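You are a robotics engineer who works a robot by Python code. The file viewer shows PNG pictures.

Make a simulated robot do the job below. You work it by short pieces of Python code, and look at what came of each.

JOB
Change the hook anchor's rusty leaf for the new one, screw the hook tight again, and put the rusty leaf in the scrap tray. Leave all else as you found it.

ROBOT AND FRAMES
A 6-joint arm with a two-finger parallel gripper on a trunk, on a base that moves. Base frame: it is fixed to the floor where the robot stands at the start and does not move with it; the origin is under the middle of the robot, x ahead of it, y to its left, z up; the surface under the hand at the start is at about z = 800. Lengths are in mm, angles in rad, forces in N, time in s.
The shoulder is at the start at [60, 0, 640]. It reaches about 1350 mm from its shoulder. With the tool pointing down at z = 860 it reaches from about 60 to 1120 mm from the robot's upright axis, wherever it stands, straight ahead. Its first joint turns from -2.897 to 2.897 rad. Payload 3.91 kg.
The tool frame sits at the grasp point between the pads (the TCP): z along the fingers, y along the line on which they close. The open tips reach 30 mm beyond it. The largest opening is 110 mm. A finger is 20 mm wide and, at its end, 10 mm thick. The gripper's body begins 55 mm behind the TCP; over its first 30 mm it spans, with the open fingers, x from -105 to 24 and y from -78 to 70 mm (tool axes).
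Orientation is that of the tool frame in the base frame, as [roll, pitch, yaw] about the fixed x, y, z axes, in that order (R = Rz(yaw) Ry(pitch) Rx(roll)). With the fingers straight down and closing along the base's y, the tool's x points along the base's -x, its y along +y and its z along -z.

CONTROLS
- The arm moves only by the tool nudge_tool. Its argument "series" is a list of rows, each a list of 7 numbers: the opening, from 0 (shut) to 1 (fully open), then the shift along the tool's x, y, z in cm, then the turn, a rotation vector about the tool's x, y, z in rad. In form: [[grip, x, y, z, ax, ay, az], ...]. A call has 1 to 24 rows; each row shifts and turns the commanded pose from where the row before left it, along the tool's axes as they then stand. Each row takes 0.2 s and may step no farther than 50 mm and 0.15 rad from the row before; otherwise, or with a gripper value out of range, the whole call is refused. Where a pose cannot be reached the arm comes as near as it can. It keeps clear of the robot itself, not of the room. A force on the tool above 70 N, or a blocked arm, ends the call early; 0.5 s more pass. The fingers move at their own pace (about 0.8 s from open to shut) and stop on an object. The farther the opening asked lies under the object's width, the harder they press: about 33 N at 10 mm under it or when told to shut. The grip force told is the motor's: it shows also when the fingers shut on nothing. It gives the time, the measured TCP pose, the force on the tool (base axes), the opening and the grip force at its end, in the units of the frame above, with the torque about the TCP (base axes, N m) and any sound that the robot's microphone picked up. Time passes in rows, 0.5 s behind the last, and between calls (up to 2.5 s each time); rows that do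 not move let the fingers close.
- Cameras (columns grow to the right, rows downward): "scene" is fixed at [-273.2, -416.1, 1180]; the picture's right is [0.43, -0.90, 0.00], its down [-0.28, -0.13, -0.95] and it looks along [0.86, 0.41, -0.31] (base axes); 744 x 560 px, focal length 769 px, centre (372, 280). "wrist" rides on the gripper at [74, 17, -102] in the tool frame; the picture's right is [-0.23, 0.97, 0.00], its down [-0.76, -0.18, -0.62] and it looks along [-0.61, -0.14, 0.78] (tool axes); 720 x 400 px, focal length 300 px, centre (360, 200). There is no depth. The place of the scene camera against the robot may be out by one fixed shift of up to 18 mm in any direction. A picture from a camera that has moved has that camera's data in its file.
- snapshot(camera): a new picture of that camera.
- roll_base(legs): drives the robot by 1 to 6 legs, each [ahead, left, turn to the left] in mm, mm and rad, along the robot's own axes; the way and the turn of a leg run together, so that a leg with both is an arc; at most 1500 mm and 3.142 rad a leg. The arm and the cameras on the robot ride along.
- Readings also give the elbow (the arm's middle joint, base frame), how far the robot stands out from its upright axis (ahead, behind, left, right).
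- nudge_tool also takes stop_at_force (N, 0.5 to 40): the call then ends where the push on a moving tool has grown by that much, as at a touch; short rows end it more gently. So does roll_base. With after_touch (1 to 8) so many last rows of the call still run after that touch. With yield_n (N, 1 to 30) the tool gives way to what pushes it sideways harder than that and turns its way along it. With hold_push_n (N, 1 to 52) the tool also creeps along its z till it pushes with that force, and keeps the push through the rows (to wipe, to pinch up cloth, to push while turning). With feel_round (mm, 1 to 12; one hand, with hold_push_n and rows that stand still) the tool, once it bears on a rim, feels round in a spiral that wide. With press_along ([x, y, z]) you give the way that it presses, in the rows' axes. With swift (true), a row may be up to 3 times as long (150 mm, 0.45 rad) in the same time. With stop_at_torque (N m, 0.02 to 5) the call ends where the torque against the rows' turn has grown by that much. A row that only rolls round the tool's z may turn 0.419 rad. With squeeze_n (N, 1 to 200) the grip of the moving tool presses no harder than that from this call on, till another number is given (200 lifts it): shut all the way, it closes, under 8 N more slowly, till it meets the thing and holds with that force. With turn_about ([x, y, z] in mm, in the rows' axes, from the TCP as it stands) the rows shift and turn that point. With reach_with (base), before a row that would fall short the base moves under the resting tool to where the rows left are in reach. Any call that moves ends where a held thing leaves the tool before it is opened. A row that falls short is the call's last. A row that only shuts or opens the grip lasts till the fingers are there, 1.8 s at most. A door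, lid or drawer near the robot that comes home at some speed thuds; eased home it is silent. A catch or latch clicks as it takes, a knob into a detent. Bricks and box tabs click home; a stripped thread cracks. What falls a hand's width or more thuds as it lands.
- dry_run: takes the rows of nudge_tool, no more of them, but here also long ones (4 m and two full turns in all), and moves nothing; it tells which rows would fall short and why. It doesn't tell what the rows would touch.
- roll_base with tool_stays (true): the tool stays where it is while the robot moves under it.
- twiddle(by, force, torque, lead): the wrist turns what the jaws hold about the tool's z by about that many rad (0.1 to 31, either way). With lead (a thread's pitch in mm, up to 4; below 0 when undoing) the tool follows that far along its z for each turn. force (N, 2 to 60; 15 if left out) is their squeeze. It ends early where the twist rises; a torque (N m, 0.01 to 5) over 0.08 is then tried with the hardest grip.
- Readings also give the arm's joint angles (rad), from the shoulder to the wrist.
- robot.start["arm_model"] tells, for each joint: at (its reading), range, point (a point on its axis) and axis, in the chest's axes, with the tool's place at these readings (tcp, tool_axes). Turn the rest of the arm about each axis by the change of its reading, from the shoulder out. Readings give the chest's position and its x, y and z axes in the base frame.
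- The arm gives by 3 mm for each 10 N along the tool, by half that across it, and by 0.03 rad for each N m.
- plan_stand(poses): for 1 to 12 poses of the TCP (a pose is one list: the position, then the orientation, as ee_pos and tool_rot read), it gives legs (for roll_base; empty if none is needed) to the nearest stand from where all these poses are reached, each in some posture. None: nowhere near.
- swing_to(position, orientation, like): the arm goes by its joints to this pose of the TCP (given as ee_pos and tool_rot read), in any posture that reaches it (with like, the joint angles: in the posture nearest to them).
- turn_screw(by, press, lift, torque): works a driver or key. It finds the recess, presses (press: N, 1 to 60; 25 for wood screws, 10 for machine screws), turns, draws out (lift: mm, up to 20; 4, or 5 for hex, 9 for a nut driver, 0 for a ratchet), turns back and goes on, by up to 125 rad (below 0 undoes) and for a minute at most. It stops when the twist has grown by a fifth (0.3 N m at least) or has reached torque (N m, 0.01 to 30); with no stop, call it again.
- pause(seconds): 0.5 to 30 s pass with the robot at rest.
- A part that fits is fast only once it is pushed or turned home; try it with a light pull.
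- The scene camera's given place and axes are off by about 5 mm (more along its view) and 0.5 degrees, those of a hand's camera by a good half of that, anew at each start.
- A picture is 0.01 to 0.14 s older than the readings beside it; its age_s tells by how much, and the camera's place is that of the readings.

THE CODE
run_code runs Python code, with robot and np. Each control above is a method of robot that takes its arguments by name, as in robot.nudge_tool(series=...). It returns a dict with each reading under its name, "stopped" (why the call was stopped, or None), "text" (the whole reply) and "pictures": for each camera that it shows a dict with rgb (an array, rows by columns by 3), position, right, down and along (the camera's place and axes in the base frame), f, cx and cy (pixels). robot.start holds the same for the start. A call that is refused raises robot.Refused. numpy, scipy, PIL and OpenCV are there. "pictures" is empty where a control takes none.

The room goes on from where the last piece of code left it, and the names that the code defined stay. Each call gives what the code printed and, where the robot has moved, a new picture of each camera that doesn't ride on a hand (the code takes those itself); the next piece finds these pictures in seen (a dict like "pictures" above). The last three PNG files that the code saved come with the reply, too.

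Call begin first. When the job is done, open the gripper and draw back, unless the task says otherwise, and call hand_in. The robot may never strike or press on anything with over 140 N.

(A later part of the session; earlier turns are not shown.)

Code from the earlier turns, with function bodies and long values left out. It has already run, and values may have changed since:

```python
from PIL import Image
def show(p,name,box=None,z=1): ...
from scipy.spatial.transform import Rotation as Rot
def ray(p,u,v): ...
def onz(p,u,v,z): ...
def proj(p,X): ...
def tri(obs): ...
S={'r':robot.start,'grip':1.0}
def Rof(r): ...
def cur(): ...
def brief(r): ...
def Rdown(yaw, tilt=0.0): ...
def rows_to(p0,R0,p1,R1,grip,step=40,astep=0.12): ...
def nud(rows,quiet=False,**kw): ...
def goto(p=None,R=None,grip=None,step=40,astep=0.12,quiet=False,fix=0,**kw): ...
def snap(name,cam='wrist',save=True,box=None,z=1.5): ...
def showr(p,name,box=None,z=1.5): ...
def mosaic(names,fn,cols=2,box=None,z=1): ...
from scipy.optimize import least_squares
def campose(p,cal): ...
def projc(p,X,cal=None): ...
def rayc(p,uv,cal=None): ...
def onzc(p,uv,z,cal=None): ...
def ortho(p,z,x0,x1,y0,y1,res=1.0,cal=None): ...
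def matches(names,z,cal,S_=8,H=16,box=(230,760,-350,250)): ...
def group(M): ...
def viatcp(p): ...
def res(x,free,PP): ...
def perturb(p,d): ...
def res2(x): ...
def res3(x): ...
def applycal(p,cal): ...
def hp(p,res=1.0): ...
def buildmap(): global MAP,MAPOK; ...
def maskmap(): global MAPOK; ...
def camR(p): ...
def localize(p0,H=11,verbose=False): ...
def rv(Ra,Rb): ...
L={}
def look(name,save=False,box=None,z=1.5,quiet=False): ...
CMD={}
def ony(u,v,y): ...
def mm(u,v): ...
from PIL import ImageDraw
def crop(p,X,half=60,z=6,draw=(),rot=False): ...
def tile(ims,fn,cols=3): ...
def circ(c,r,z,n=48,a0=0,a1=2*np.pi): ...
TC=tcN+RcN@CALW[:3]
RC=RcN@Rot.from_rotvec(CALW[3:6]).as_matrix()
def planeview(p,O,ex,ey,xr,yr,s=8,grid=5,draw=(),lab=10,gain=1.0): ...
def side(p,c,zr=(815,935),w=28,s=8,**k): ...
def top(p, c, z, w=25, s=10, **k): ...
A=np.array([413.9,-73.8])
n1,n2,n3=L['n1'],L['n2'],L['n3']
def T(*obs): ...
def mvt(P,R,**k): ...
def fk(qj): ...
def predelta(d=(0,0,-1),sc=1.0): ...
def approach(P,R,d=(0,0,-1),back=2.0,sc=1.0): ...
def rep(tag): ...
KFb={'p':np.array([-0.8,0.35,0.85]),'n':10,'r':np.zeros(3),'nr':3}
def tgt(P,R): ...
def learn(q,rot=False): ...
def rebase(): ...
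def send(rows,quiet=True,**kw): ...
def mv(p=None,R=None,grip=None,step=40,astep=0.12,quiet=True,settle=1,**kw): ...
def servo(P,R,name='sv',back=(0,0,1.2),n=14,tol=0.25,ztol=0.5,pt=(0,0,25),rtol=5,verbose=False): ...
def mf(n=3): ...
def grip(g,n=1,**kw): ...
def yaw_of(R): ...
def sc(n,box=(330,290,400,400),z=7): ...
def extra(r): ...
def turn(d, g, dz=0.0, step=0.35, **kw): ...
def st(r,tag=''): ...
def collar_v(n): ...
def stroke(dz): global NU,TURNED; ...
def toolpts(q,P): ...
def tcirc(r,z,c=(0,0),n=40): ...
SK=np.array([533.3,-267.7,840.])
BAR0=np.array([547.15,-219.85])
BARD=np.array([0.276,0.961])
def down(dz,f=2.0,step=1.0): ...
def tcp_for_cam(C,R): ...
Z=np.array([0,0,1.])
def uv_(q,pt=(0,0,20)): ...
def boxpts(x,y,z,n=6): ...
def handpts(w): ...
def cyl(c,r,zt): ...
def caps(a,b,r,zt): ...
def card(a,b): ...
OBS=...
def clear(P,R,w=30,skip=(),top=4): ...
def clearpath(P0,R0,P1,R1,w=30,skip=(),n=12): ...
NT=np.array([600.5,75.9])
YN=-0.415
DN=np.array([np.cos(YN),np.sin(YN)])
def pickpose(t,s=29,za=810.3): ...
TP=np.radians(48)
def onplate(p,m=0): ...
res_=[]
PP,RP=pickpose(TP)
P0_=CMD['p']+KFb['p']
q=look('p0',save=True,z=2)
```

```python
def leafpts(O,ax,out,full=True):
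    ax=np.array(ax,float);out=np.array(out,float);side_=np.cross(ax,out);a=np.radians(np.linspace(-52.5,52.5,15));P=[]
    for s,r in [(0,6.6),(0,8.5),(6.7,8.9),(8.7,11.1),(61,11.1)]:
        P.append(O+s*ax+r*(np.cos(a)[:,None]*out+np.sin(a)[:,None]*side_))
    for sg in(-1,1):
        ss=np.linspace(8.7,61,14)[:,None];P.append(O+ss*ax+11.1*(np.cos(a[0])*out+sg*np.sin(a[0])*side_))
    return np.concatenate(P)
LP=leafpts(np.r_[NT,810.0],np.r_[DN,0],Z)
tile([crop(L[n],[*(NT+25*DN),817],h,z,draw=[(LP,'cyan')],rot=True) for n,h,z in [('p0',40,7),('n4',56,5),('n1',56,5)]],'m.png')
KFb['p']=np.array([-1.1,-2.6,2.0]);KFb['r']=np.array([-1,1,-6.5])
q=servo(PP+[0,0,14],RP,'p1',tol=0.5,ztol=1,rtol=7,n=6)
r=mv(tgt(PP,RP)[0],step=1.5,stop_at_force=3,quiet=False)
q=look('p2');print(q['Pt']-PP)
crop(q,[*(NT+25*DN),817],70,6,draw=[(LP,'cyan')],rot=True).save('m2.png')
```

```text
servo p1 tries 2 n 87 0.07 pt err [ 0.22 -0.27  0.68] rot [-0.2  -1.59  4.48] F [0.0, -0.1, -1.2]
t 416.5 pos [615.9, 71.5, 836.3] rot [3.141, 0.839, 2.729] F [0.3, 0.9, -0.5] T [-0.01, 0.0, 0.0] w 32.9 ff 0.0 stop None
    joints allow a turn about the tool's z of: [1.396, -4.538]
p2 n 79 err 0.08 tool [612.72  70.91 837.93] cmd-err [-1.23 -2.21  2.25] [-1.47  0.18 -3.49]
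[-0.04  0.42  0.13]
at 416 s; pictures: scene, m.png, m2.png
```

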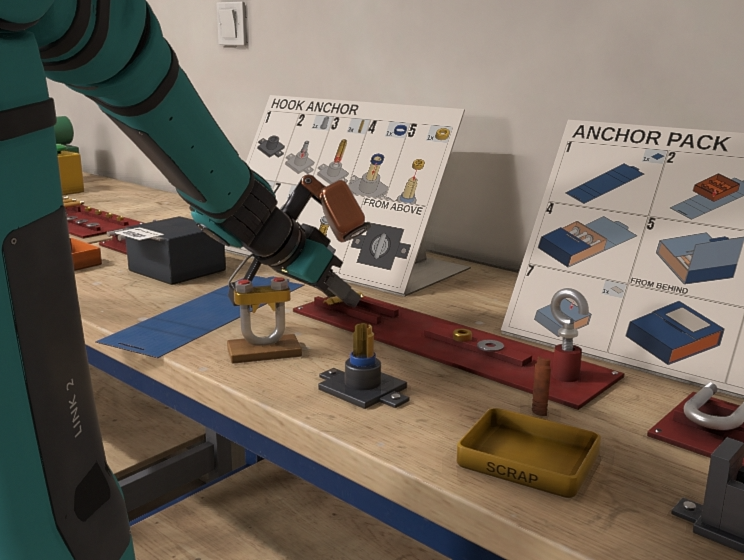

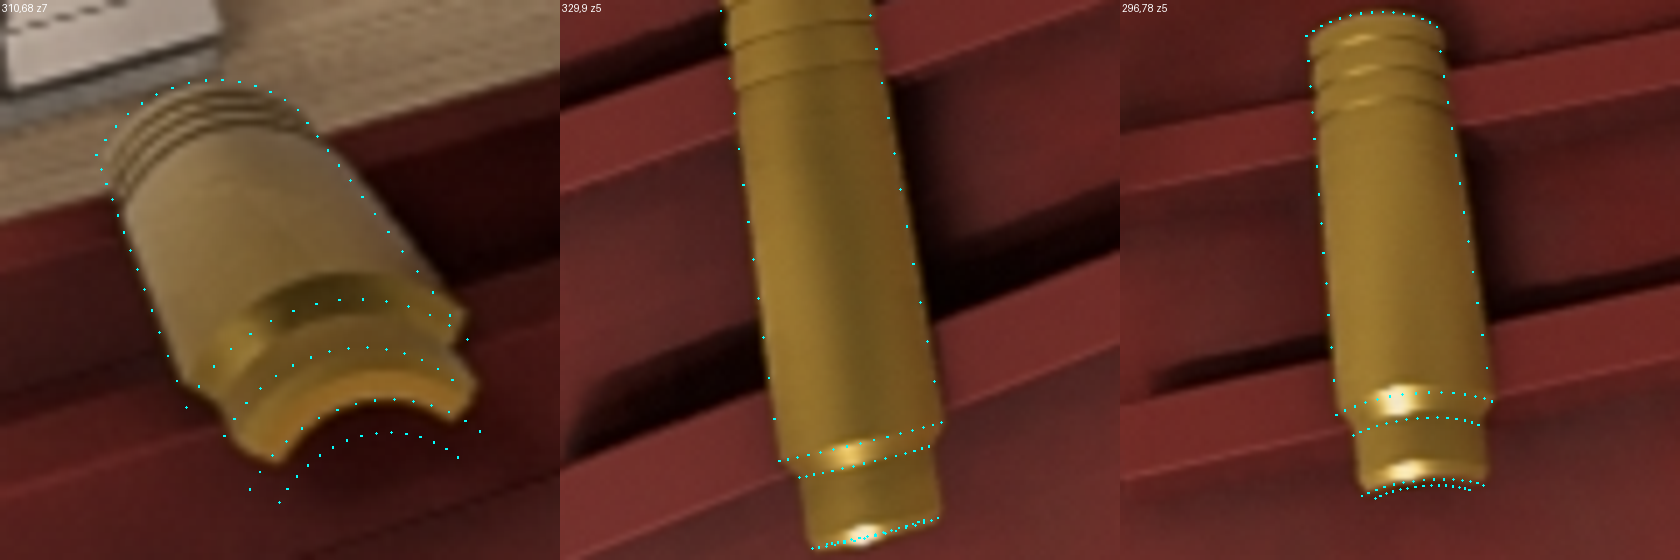

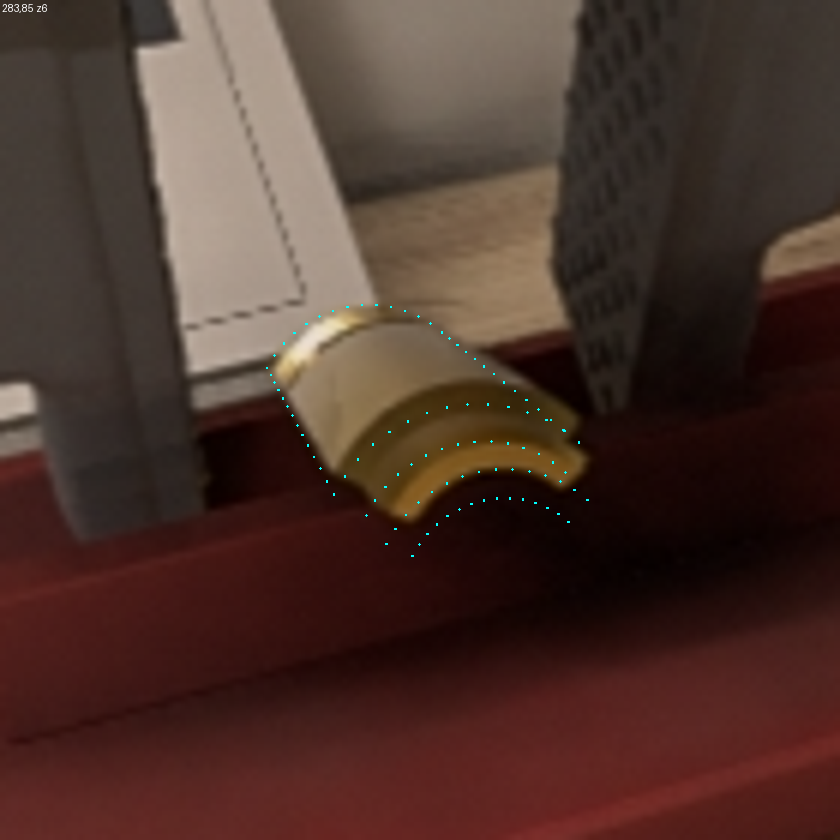

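```python
al=np.radians(1.9);axN=np.r_[DN*np.cos(al),-np.sin(al)];outN=np.r_[DN*np.sin(al),np.cos(al)];ON=np.r_[NT,811.7]
q2=L['p2']
LH=dict(O=q2['Rt'].T@(ON-q2['Pt']),ax=q2['Rt'].T@axN,out=q2['Rt'].T@outN);print(LH)
r=grip(0.0,squeeze_n=16);brief(r);q3=look('p3')
LH=dict(O=q3['Rt'].T@(ON-q3['Pt']),ax=q3['Rt'].T@axN,out=q3['Rt'].T@outN);LH['O'][1]=0;LH['ax'][1]=0;LH['out'][1]=0;print(LH)
mv(CMD['p']+[0,0,10],step=2,settle=0);r=mv(CMD['p']+[0,0,50],step=10);st(r);q=look('p4');learn(q)
ims=[crop(q2,[*(NT+25*DN),817],50,6,draw=[(leafpts(ON,axN,outN),'cyan')],rot=True)]
for qq in(q3,q): ims.append(crop(qq,toolpts(qq,LH['O']+25*LH['ax']+7*LH['out'])[0],50,6,draw=[(toolpts(qq,leafpts(**LH)),'cyan')],rot=True))
tile(ims,'m.png')
```

```text
{'O': array([28.33, -0.32,  7.72]), 'ax': array([-0.64, -0.  ,  0.77]), 'out': array([-0.77, -0.  , -0.64])}
t 417.5 pos [616.2, 71.4, 836.8] rot [-3.14, 0.838, 2.734] F [-0.7, -0.1, 0.5] T [-0.02, -0.05, -0.01] w 16.9 ff 13.5 stop None
    mean force: [-0.02, -0.03, 0.23] | joints allow a turn about the tool's z of: [1.396, -4.538]
p3 n 85 err 0.09 tool [613.1   71.09 838.01] cmd-err [-0.84 -2.03  2.33] [-2.56  1.84 -3.11]
{'O': array([28.57,  0.  ,  7.6 ]), 'ax': array([-0.64,  0.  ,  0.76]), 'out': array([-0.76,  0.  , -0.64])}
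 yaw -0.41 z 897.81 T [-0.01, 0.04, 0.0] F [-0.1, 0.6, -0.3] w 16.9  
p4 n 244 err 0.11 tool [612.63  71.14 897.3 ] cmd-err [-1.32 -1.98  1.62] [-1.14  2.59 -1.65]
at 420 s; pictures: scene, m.png
```

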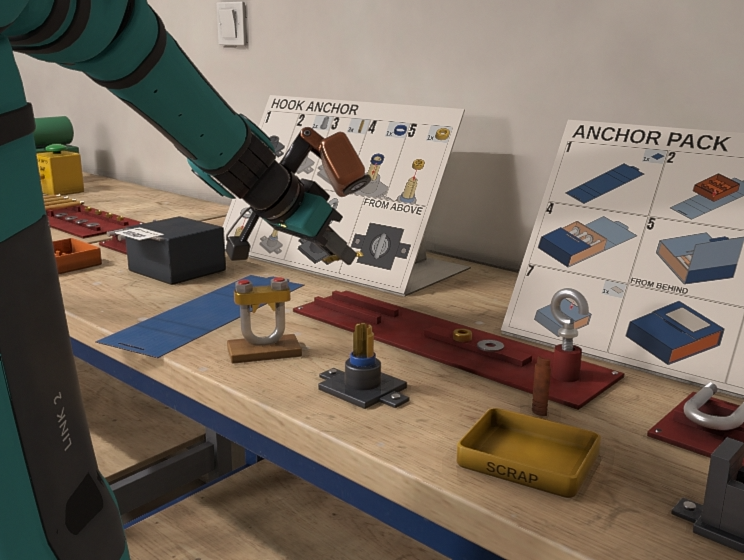

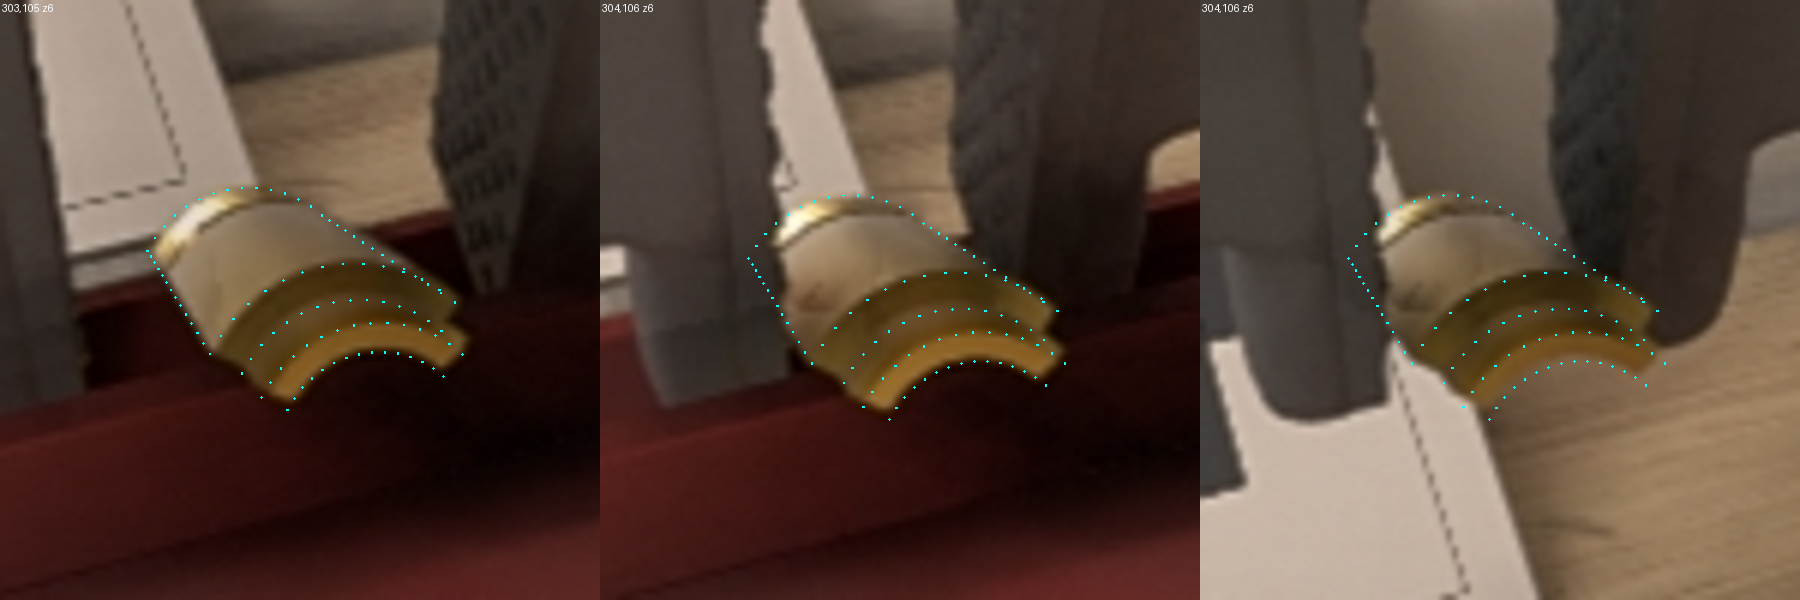

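```python
tS=np.arctan2(-LH['ax'][0],LH['ax'][2]);PSI=-1.0;RS=Rdown(PSI,tS);print(np.degrees(tS),RS@LH['ax'],RS@LH['out'])
ST=np.array([563,140.])
PS=np.r_[ST,800+61.1]-RS@(LH['O']+8*LH['out']);print(PS,clear(PS,RS,17))
way=[([600,90,960],Rdown(-0.5,-0.4)),([575,115,960],Rdown(-0.9,0.2)),(PS+[0,0,80],RS)]
Pp,Rp=CMD['p'],CMD['R']
for P_,R_ in way:
    print(clearpath(Pp,Rp,P_,R_,17));Pp,Rp=P_,R_
for P_,R_ in way:
    r=mvt(P_,R_,step=20,astep=0.1)
q=look('st0');learn(q,True);print(r['joint angles'])
mvt(PS+[0,0,25],RS,step=10);q=look('st1',save=True,z=1.5);learn(q);print(q['Pt']-PS,rv(q['Rt'],RS))
```

```text
40.10816298143766 [ 0.  0. -1.] [ 0.54 -0.84  0.  ]
[573.13 124.22 848.5 ] [(15.1, 'fing', 'bench'), (18.9, 'brown', 'bench'), (34.4, 'body', 'ubolt'), (47.3, 'brown', 'card1')]
(39.3, 'cam', 'ubolt', np.float64(0.0))
(91.5, 'fing', 'ubolt', np.float64(1.0))
(81.1, 'body', 'ubolt', np.float64(1.0))
st0 n 126 err 0.07 tool [575.62 121.52 927.8 ] cmd-err [ 1.29 -5.25  1.35] [ 0.55  1.16 -3.75]
[-0.023, 0.016, 0.0, 1.908, 0.583, 1.621, 0.929]
st1 n 53 err 0.05 tool [576.35 121.82 874.31] cmd-err [ 2.33 -5.28  2.78] [-1.06 -0.17 -3.34]
[ 3.22 -2.4  25.81] [-0.4  -0.85  1.46]
at 428 s; pictures: scene, st1.png
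```

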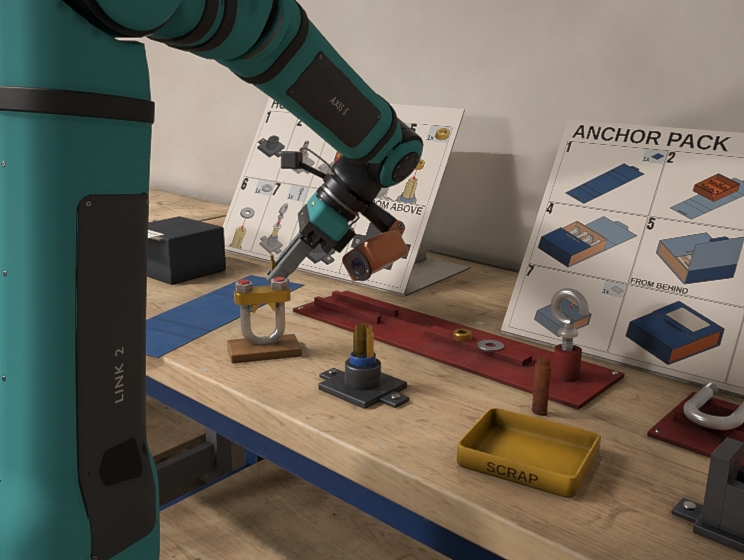

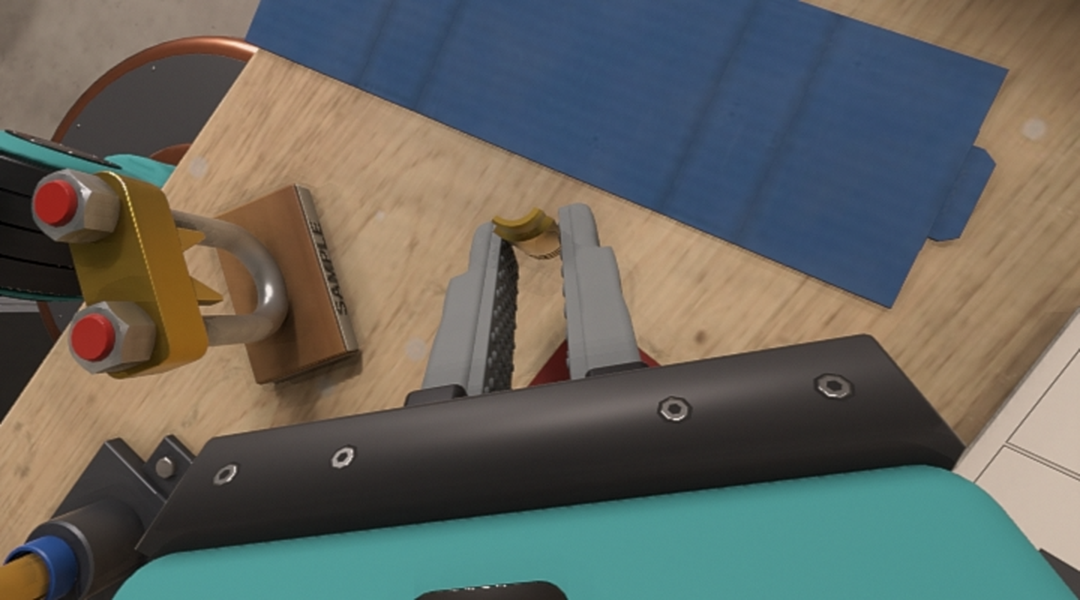

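```python
s_=snap('sc_a','scene',save=False)
# calibrate the scene camera on known points
obs=[((401.9,-118.3,0),None)]
pts3=np.array([[*A,841.5],[*SK[:2],840],[560.5,-172.2,816],[594.7,128.3,804],[435.2,92.2,892.4],[463.2,62.1,891.6],[642.8,-162.4,801],[567.3,-316.3,805.9]])
im=Image.fromarray(s_['rgb']).crop((220,180,640,400)).resize((1680,880),Image.BICUBIC);d=ImageDraw.Draw(im)
for P in pts3:
    u,v=(proj(s_,P)-[220,180])*4;d.ellipse([u-3,v-3,u+3,v+3],fill='lime')
for P in toolpts(q,np.array([[10,-18,30],[-10,-18,30],[-105,0,-55],[-105,0,-85],[76,18,-101]])):
    u,v=(proj(s_,P)-[220,180])*4;d.ellipse([u-3,v-3,u+3,v+3],fill='red')
im.save('m.png')
o,dd=ray(s_,360,281)
for y in(-20,0,20):
    t=(y-(o-q['Pt'])@q['Rt'][:,1])/(dd@q['Rt'][:,1]);X=o+t*dd;print(X,q['Rt'].T@(X-q['Pt']))
```

```text
[616.29  22.9  857.38] [-91.09 -20.   -54.49]
[634.34  31.81 850.83] [-97.06  -0.   -50.94]
[652.39  40.72 844.28] [-103.03   20.    -47.4 ]
at 428 s; pictures: m.png
```

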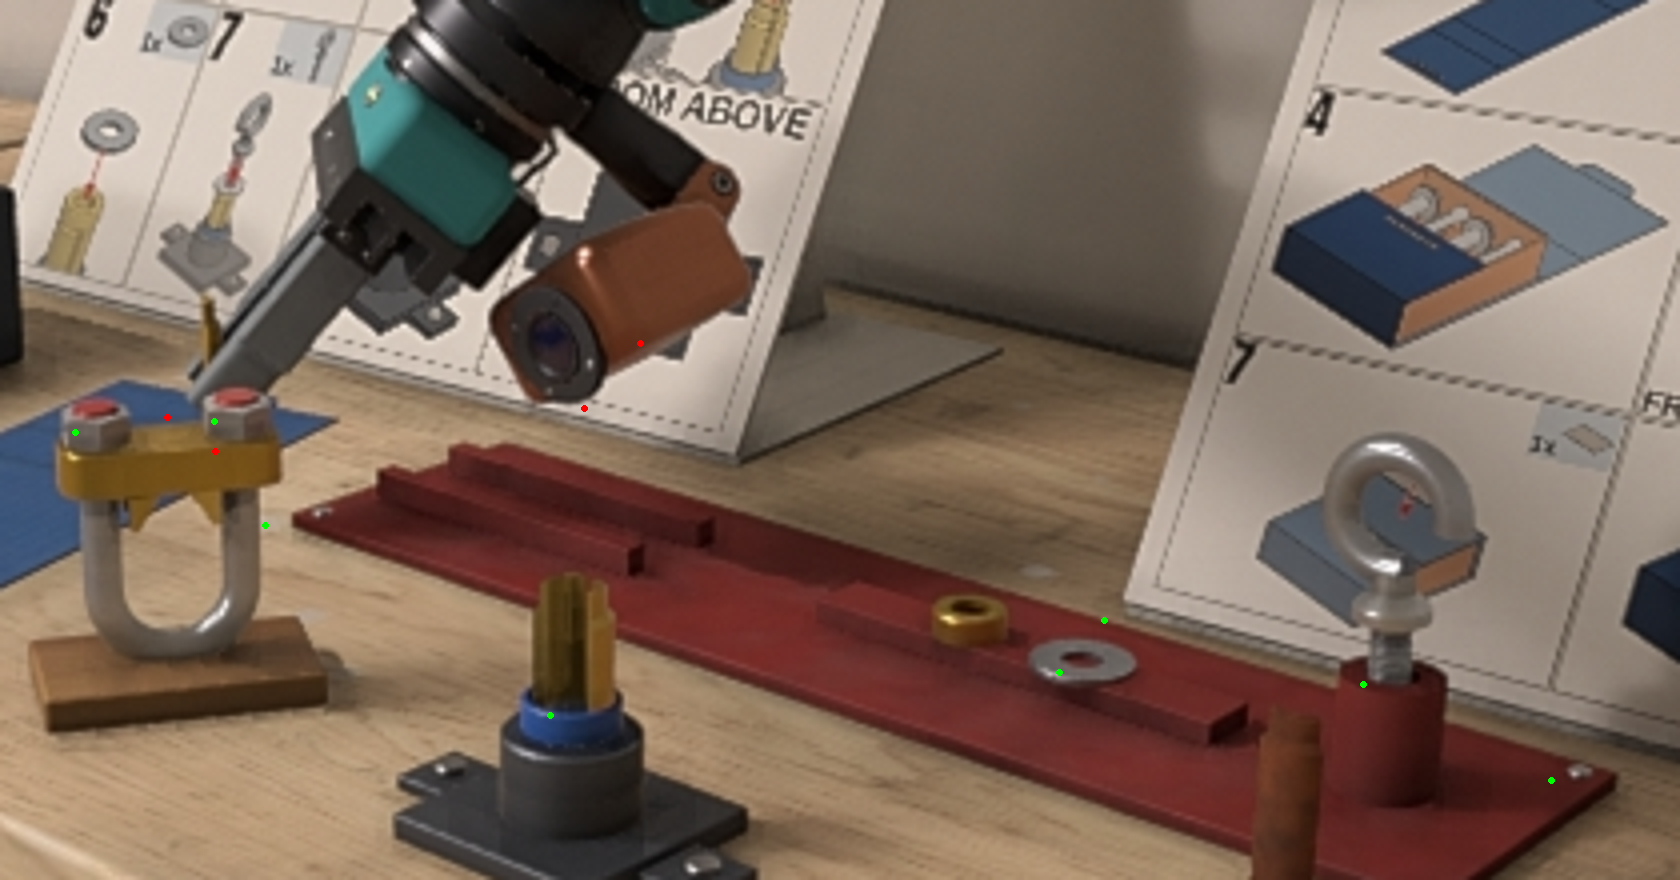

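```python
uvs=np.array([(571,703),(1391,673),(1083,659),(292,516),(96,409),(236,397),(1125,600),(1579,770)])/4+[220,180]
o=least_squares(lambda x:np.r_[(projc(s_,pts3,np.r_[x[:3],x[3:]/1000,0,0])-uvs).ravel()/0.6,x/[10,10,10,8,8,8]],np.zeros(6),loss='soft_l1')
SCAL=np.r_[o.x[:3],o.x[3:]/1000,0,0];print(o.x,o.fun[:16]*0.6)
KFb['p']=np.array([2.0,-5.2,2.3])
mvt(PS+[0,0,6],RS,step=4);q=look('st2');print(q['Pt']-PS,rv(q['Rt'],RS),S['r']['force'])
r=down(9,f=1.5,step=0.7);q=look('st3');print(q['Pt']-PS,rv(q['Rt'],RS),mf(5))
snap('sc_b','scene',save=False)
tile([crop(q,toolpts(q,LH['O']+25*LH['ax']+7*LH['out'])[0],50,6,draw=[(toolpts(q,leafpts(**LH)),'cyan')]),sc('sc_b',(240,230,420,330),6)],'m.png')
```

```text
[ 0.24  2.17  4.54 -3.47 -7.63 -5.48] [ 0.16 -1.18 -0.22 -0.24  0.08 -0.23 -1.48 -2.12  0.15  0.51 -0.1   1.04  0.93  1.69 -0.07  0.11]
st2 n 26 err 0.08 tool [573.85 124.81 854.39] cmd-err [ 2.72 -4.62  2.19] [-1.14 -0.8  -4.09]
[0.72 0.58 5.89] [-0.49 -1.48  0.71] [-0.8, -0.1, -0.7]
t 432.6 pos [574.2, 127.4, 848.3] rot [-3.141, -0.7, 2.144] F [0.3, 0.2, 0.1] T [-0.01, -0.04, -0.01] w 16.9 ff 13.7 stop stopped in row 12: the force on the tool changed by as much as was asked; the commanded pose now lies on the row's line, as far along as the tool got
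    joints allow a turn about the tool's z of: [2.094, -3.84] | stopped in row 12: the force on the tool changed by as much as was asked; the commanded pose now lies on the row's line, as far along as the tool got
touch at [573.46 124.36 848.65]
st3 n 24 err 0.06 tool [573.47 124.37 848.65] cmd-err [-0.73 -3.03  0.35] [ 1.19 -1.35 -2.39]
[0.34 0.15 0.14] [ 0.92 -0.98  0.4 ] [0.   0.19 0.7 ]
at 434 s; pictures: scene
```

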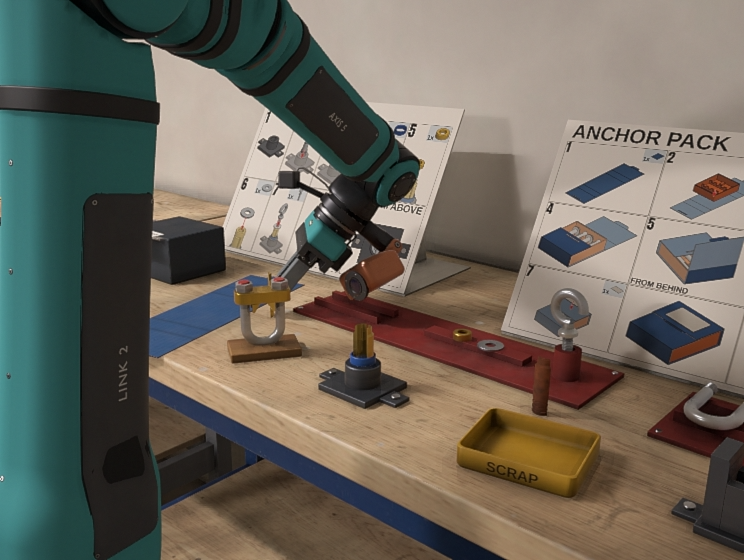

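```python
NS=dict(O=toolpts(q,LH['O'])[0],ax=q['Rt']@LH['ax'],out=q['Rt']@LH['out']);print(NS)
grip(0.19);grip(0.32);robot.pause(seconds=1);qa=look('st4')
print(clearpath(CMD['p'],CMD['R'],CMD['p']+[10,-15,70],CMD['R']))
mv(CMD['p']+[5,-8,20],step=5,settle=0);mv(CMD['p']+[5,-7,50],step=12);q=look('st5');learn(q)
tile([crop(L[n],NS['O']+[0,0,-25],50,6,draw=[(leafpts(**NS),'cyan')]) for n in('st3','st4','st5')],'m_st.png')
```

```text
{'O': array([558.99, 146.86, 861.25]), 'ax': array([ 0.,  0., -1.]), 'out': array([ 0.54, -0.84, -0.  ])}
st4 n 21 err 0.07 tool [572.98 124.23 848.18] cmd-err [-1.22 -3.17 -0.12] [ 0.44  1.58 -2.79]
(14.9, 'fing', 'bench', np.float64(0.0))
st5 n 137 err 0.06 tool [583.84 108.46 917.77] cmd-err [-0.36 -3.94 -0.53] [-0.44  2.18 -2.06]
at 439 s; pictures: scene, m_st.png
```

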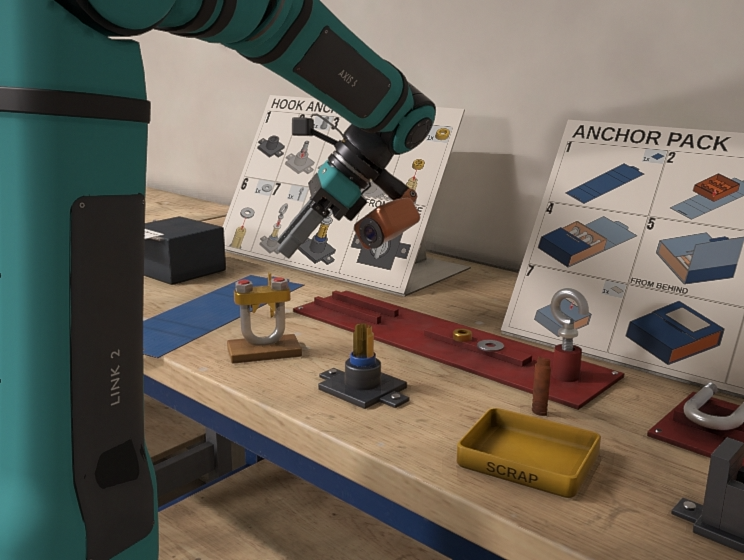

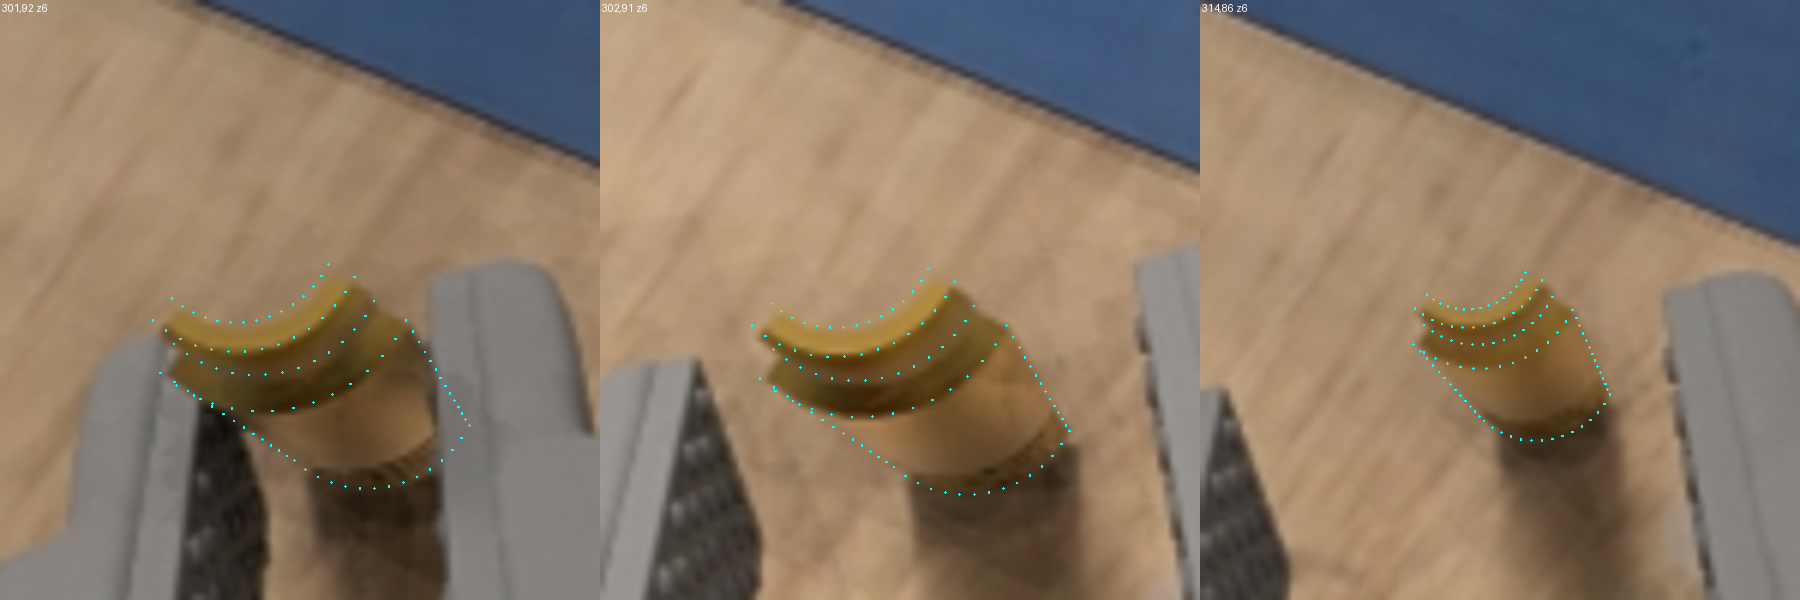

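```python
OBS['newleaf']=cyl(NS['O'][:2]+7*NS['out'][:2],10,862)
RG=Rdown(PSI+np.pi);print(RG[:,0],NS['out'])
PG=np.r_[NS['O'][:2]+15.2*NS['out'][:2],863.2]
way=[([575,115,960],Rdown(-0.8,0.0)),([570,125,960],Rdown(0.7,0.0)),(PG+[0,0,90],RG)]
Pp,Rp=CMD['p'],CMD['R']
for P_,R_ in way:
    print(clearpath(Pp,Rp,P_,R_,32));Pp,Rp=P_,R_
print(clear(PG,RG,32,skip=[('fing','newleaf')]))
for P_,R_ in way: r=mvt(P_,R_,step=20,astep=0.12,grip=0.28)
print(r['joint angles'])
q=look('g0');KFb['n']=1;learn(q,True)
mvt(PG+[0,0,40],RG,step=12);q=look('g1');learn(q)
tile([crop(L[n],NS['O']+[0,0,-25],50,6,draw=[(leafpts(**NS),'cyan')]) for n in('g0','g1')],'m_g.png')
```

```text
[ 0.54 -0.84  0.  ] [ 0.54 -0.84 -0.  ]
(32.1, 'fing', 'newleaf', np.float64(0.0))
(68.0, 'fing', 'newleaf', np.float64(0.18))
(61.5, 'fing', 'newleaf', np.float64(1.0))
[(29.2, 'fing', 'bench'), (42.2, 'body', 'ubolt'), (56.2, 'body', 'newleaf'), (57.5, 'brown', 'newleaf')]
[-0.265, -0.113, 0.0, 1.902, -0.002, 1.349, -1.878]
g0 n 141 err 0.05 tool [566.41 135.8  954.03] cmd-err [-1.35 -1.76  0.74] [ 0.67 -1.77 -0.18]
g1 n 133 err 0.05 tool [567.11 134.89 904.03] cmd-err [-1.05 -1.81  1.15] [-0.54 -0.93 -0.88]
at 448 s; pictures: scene, m_g.png
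```

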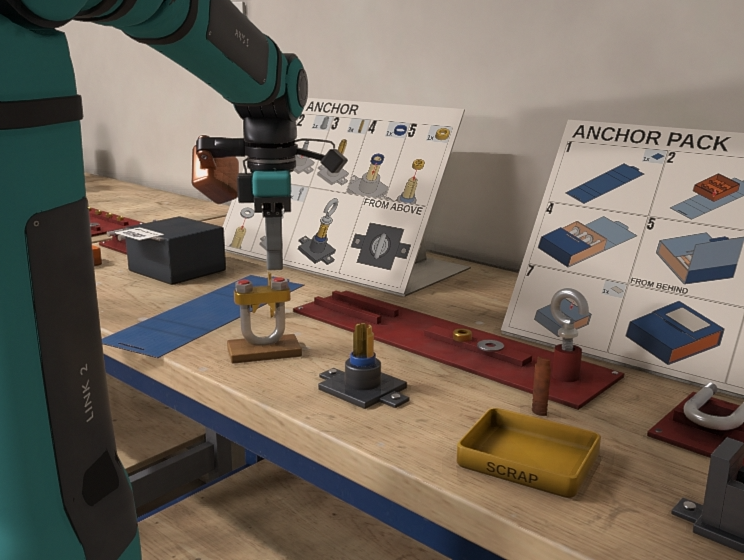

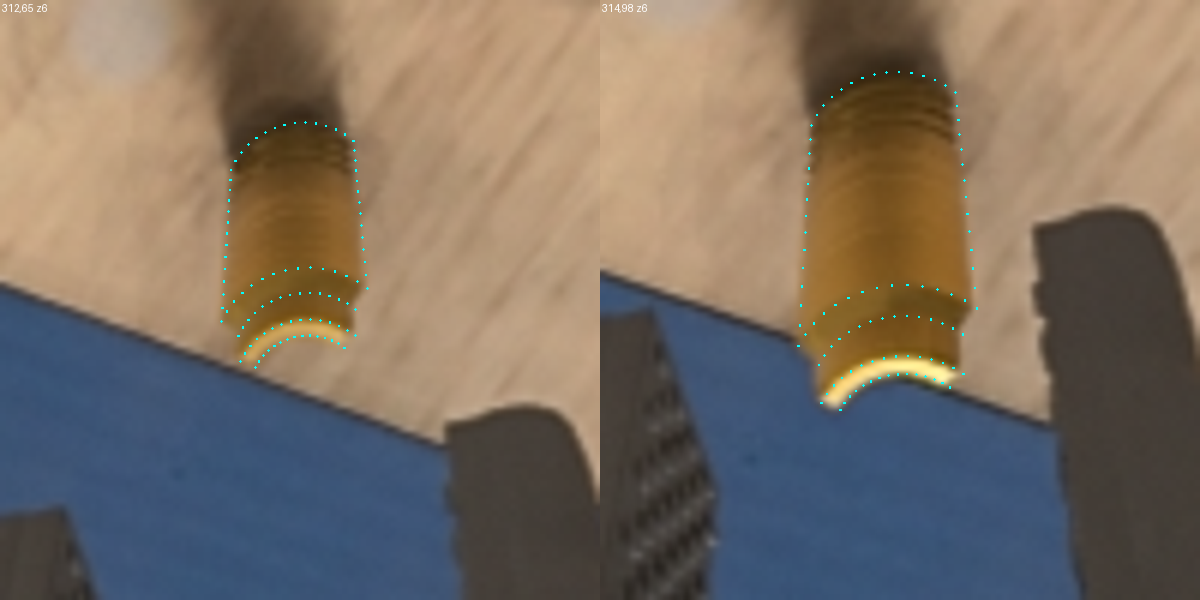

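```python
mvt(PG+[0,0,5],RG,step=6)
q=servo(PG,RG,'g2',tol=0.35,ztol=0.8)
grip(0.2);r=grip(0.0,squeeze_n=8);st(r);r=grip(0.0,squeeze_n=13);st(r);q=look('g3')
LH2=dict(O=q['Rt'].T@(NS['O']-q['Pt']),ax=q['Rt'].T@NS['ax'],out=q['Rt'].T@NS['out']);print(LH2)
LH2['O'][1]=0;LH2['ax'][1]=0;LH2['out'][1]=0
mv(CMD['p']+[0,0,8],step=2,settle=0);r=mv(CMD['p']+[0,0,40],step=10);st(r);q=look('g4');learn(q)
tile([crop(L[n],toolpts(L[n],[-7,0,25])[0],55,5,draw=[(toolpts(L[n],leafpts(**LH2)),'cyan')]) for n in('g3','g4','r7')],'m_g2.png')
```

```text
servo g2 tries 5 n 123 0.06 pt err [-0.14  0.23  0.75] rot [-0.46 -0.21  0.1 ] F [0.2, 0.3, -0.2]
 yaw 2.14 z 863.29 T [0.01, 0.03, -0.01] F [-0.4, 0.2, 0.7] w 17.0  
 yaw 2.14 z 863.29 T [0.0, -0.02, 0.02] F [-0.4, -0.2, 0.2] w 16.7  
g3 n 130 err 0.06 tool [567.   134.15 864.3 ] cmd-err [-1.17 -1.64  2.23] [-1.2   1.6  -0.64]
{'O': array([-15.02,  -0.14,   3.05]), 'ax': array([-0., -0.,  1.]), 'out': array([ 1., -0.,  0.])}
 yaw 2.14 z 911.29 T [0.01, -0.04, 0.02] F [0.0, 0.4, -0.6] w 16.7  
g4 n 154 err 0.06 tool [567.11 132.75 910.3 ] cmd-err [-1.06 -3.04  0.23] [-1.88  2.1  -0.79]
at 458 s; pictures: scene, m_g2.png
```

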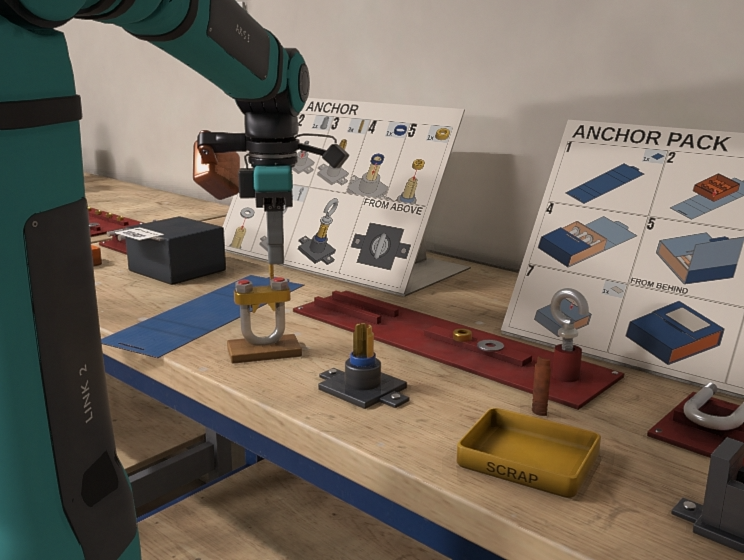

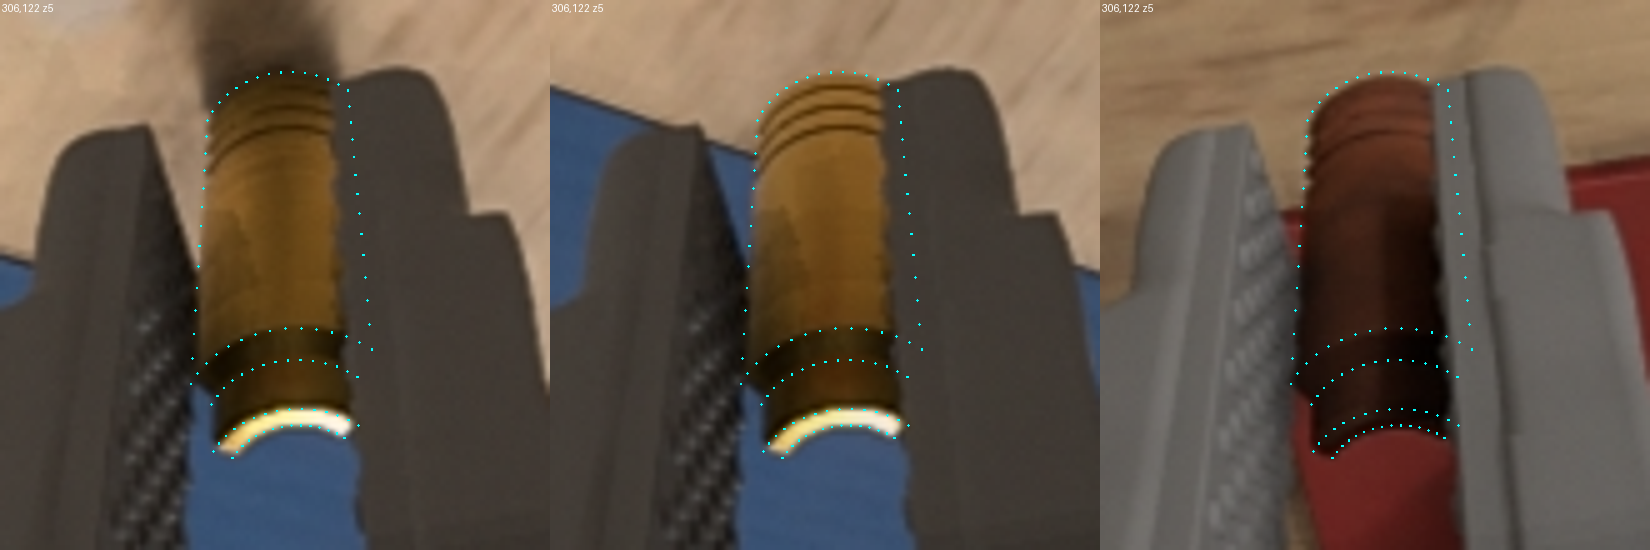

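```python
del OBS['newleaf']
A=np.array([413.95,-73.88]);A3=np.r_[A,0]
YL=-0.215;U=np.array([-np.cos(YL),-np.sin(YL),0]);V=np.array([-np.sin(YL),np.cos(YL),0]);RL=Rdown(YL)
mvt([560,120,985],RG,step=15)
mvt([490,-10,985],Rdown(0.9),step=20)
mvt(A3+15*U+Z*975,RL,step=20);q=look('i0');KFb['n']=1;learn(q,True)
q=servo(A3+14.6*U+Z*945,RL,'i1',tol=0.6,ztol=1,pt=(0,0,64),rtol=4)
r=mv(tgt(A3+14.4*U+Z*912,RL)[0],step=3,stop_at_force=2.5);st(r)
q=look('i2');learn(q);print(uv_(q,(-15,0,64)),rv(q['Rt'],RL));snap('sc_a','scene',save=False)
tile([crop(L['i1'],[*A,860],55,5),crop(q,[*A,860],55,5),sc('sc_a',(335,300,395,380),7)],'m_i.png')
```

```text
i0 n 410 err 0.04 tool [399.5  -67.53 973.77] cmd-err [-0.8   1.31 -0.13] [ 3.26 -2.25  3.7 ]
servo i1 tries 5 n 359 0.05 pt err [0.01 0.34 0.84] rot [-1.2  -3.6   2.09] F [-0.6, -0.4, -0.4]
 yaw -0.21 z 912.00 T [-0.02, -0.04, -0.01] F [0.2, -0.7, -0.4] w 16.7  
i2 n 292 err 0.04 tool [399.81 -69.47 912.02] cmd-err [-0.6   2.09  0.77] [-0.52 -2.91  0.21]
[ -0.42   1.26 848.07] [-1.2  -2.59  0.51]
at 473 s; pictures: scene, m_i.png
```

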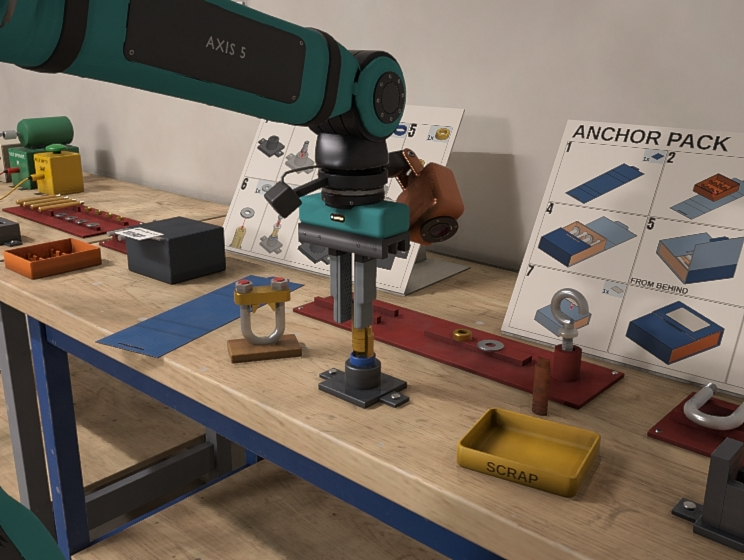

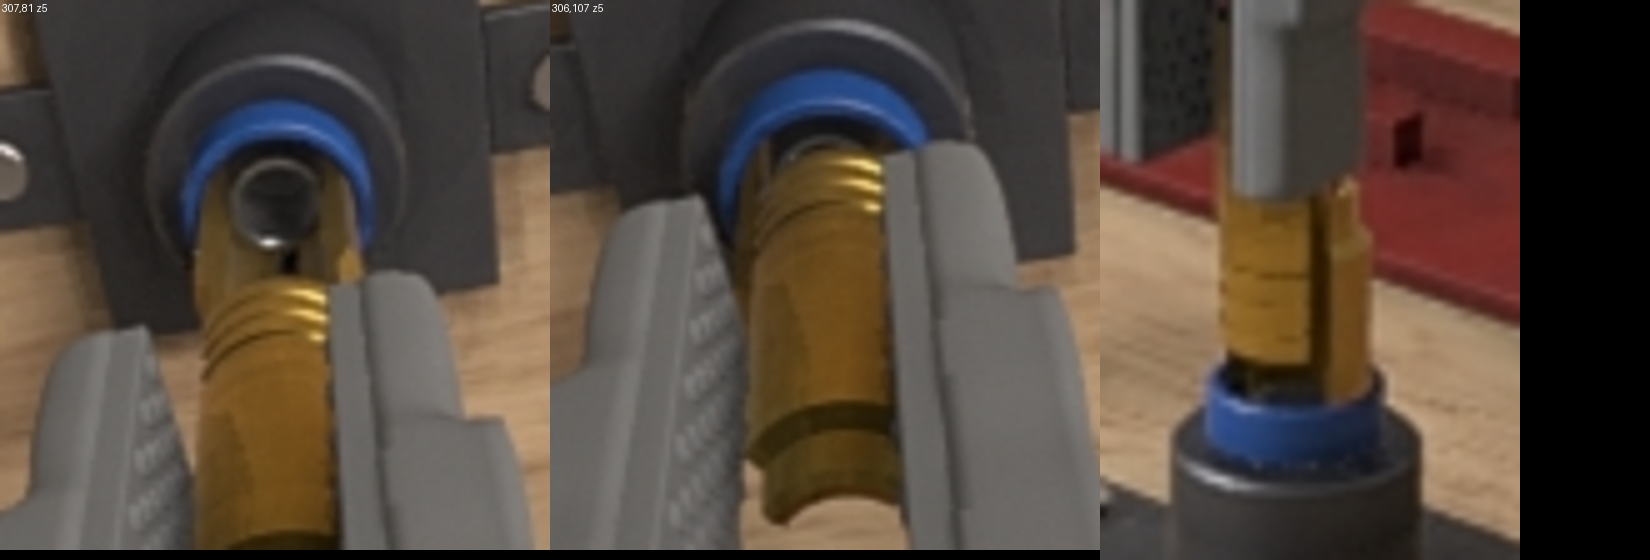

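```python
def sample(P,R,n=5,name='x'):
    for i in range(n):
        Pc=tgt(P,R)[0];mv(Pc+[0,0,1.0],settle=0);mv(Pc,settle=0);q=look(name,quiet=True);learn(q)
    print('bias',KFb['p']);return q
q=sample(A3+14.2*U+Z*910,RL,6);print(uv_(q,(-15,0,64)))
for zt,u in [(903,14.1),(895.5,14.2),(888,14.6),(880,14.8)]:
    r=mv(tgt(A3+u*U+Z*zt,RL)[0],step=1,stop_at_force=2.5,settle=0);st(r);q=look('i3',quiet=True);print(uv_(q,(-15,0,64)))
    if r['stopped']: break
snap('sc_a','scene',save=False)
tile([crop(q,[*A,855],55,5),sc('sc_a',(335,300,395,380),7)],'m_i2.png')
```

```text
bias [-0.69  1.18  0.72]
[ -0.37   0.19 845.57]
 yaw -0.21 z 903.00 T [0.01, 0.03, -0.01] F [-0.2, -0.6, -0.3] w 16.7  
[ -0.64   0.35 839.11]
 yaw -0.21 z 895.50 T [0.02, -0.02, -0.03] F [0.2, -0.9, -0.8] w 16.7  
[ -0.69  -0.03 832.27]
 yaw -0.21 z 888.00 T [0.04, 0.05, -0.01] F [-1.0, 0.9, -0.8] w 16.7  
[ -0.59   0.25 825.87]
 yaw -0.21 z 880.00 T [-0.07, -0.04, 0.01] F [1.2, -1.3, -0.2] w 16.7  
[ -0.75   0.5  816.19]
at 486 s; pictures: scene, m_i2.png
```

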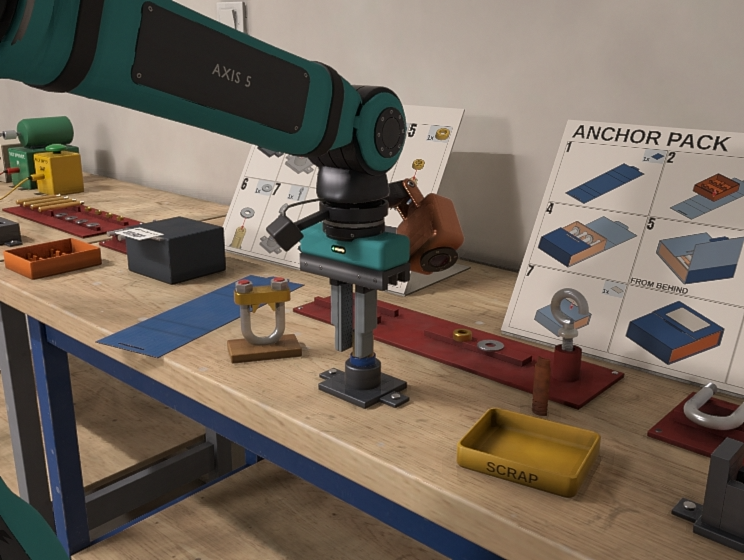

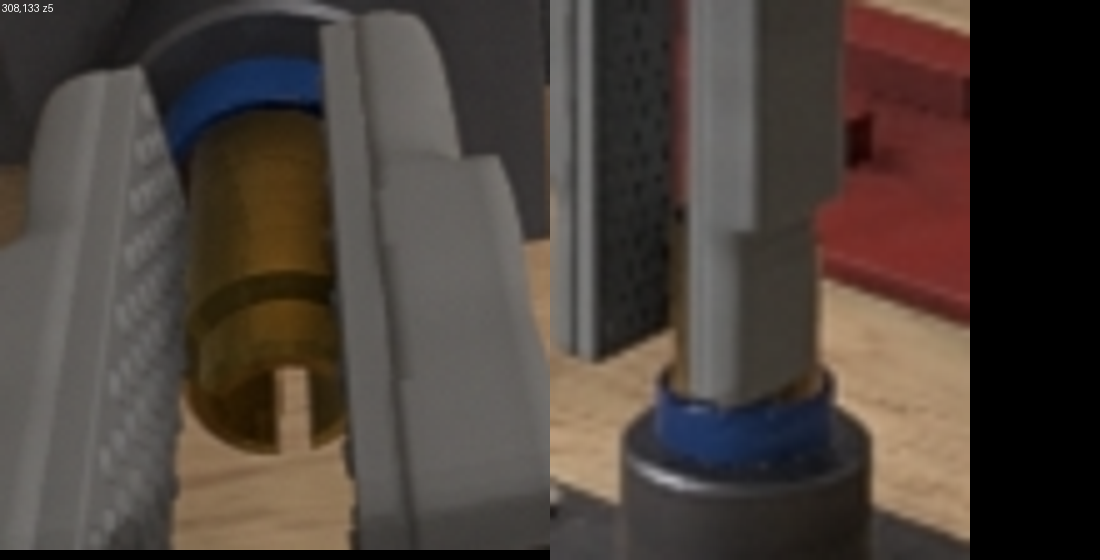

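```python
r=mv(tgt(A3+14.7*U+Z*874.5,RL)[0],step=0.6,stop_at_force=2.5,settle=0);st(r);q=look('i4',quiet=True);print(uv_(q,(-15,0,64)),q['Pt'],mf(4))
tile([crop(q,[*A,855],55,5),crop(L['r3'],[*A,855],55,5)],'m_i3.png')
```

```text
yaw -0.21 z 874.50 T [0.02, -0.03, -0.01] F [-0.4, 0.6, 0.1] w 16.7  
[ -0.74   0.4  812.23] [400.16 -70.48 876.24] [-0.49  0.63  0.14]
at 489 s; pictures: scene, m_i3.png
```

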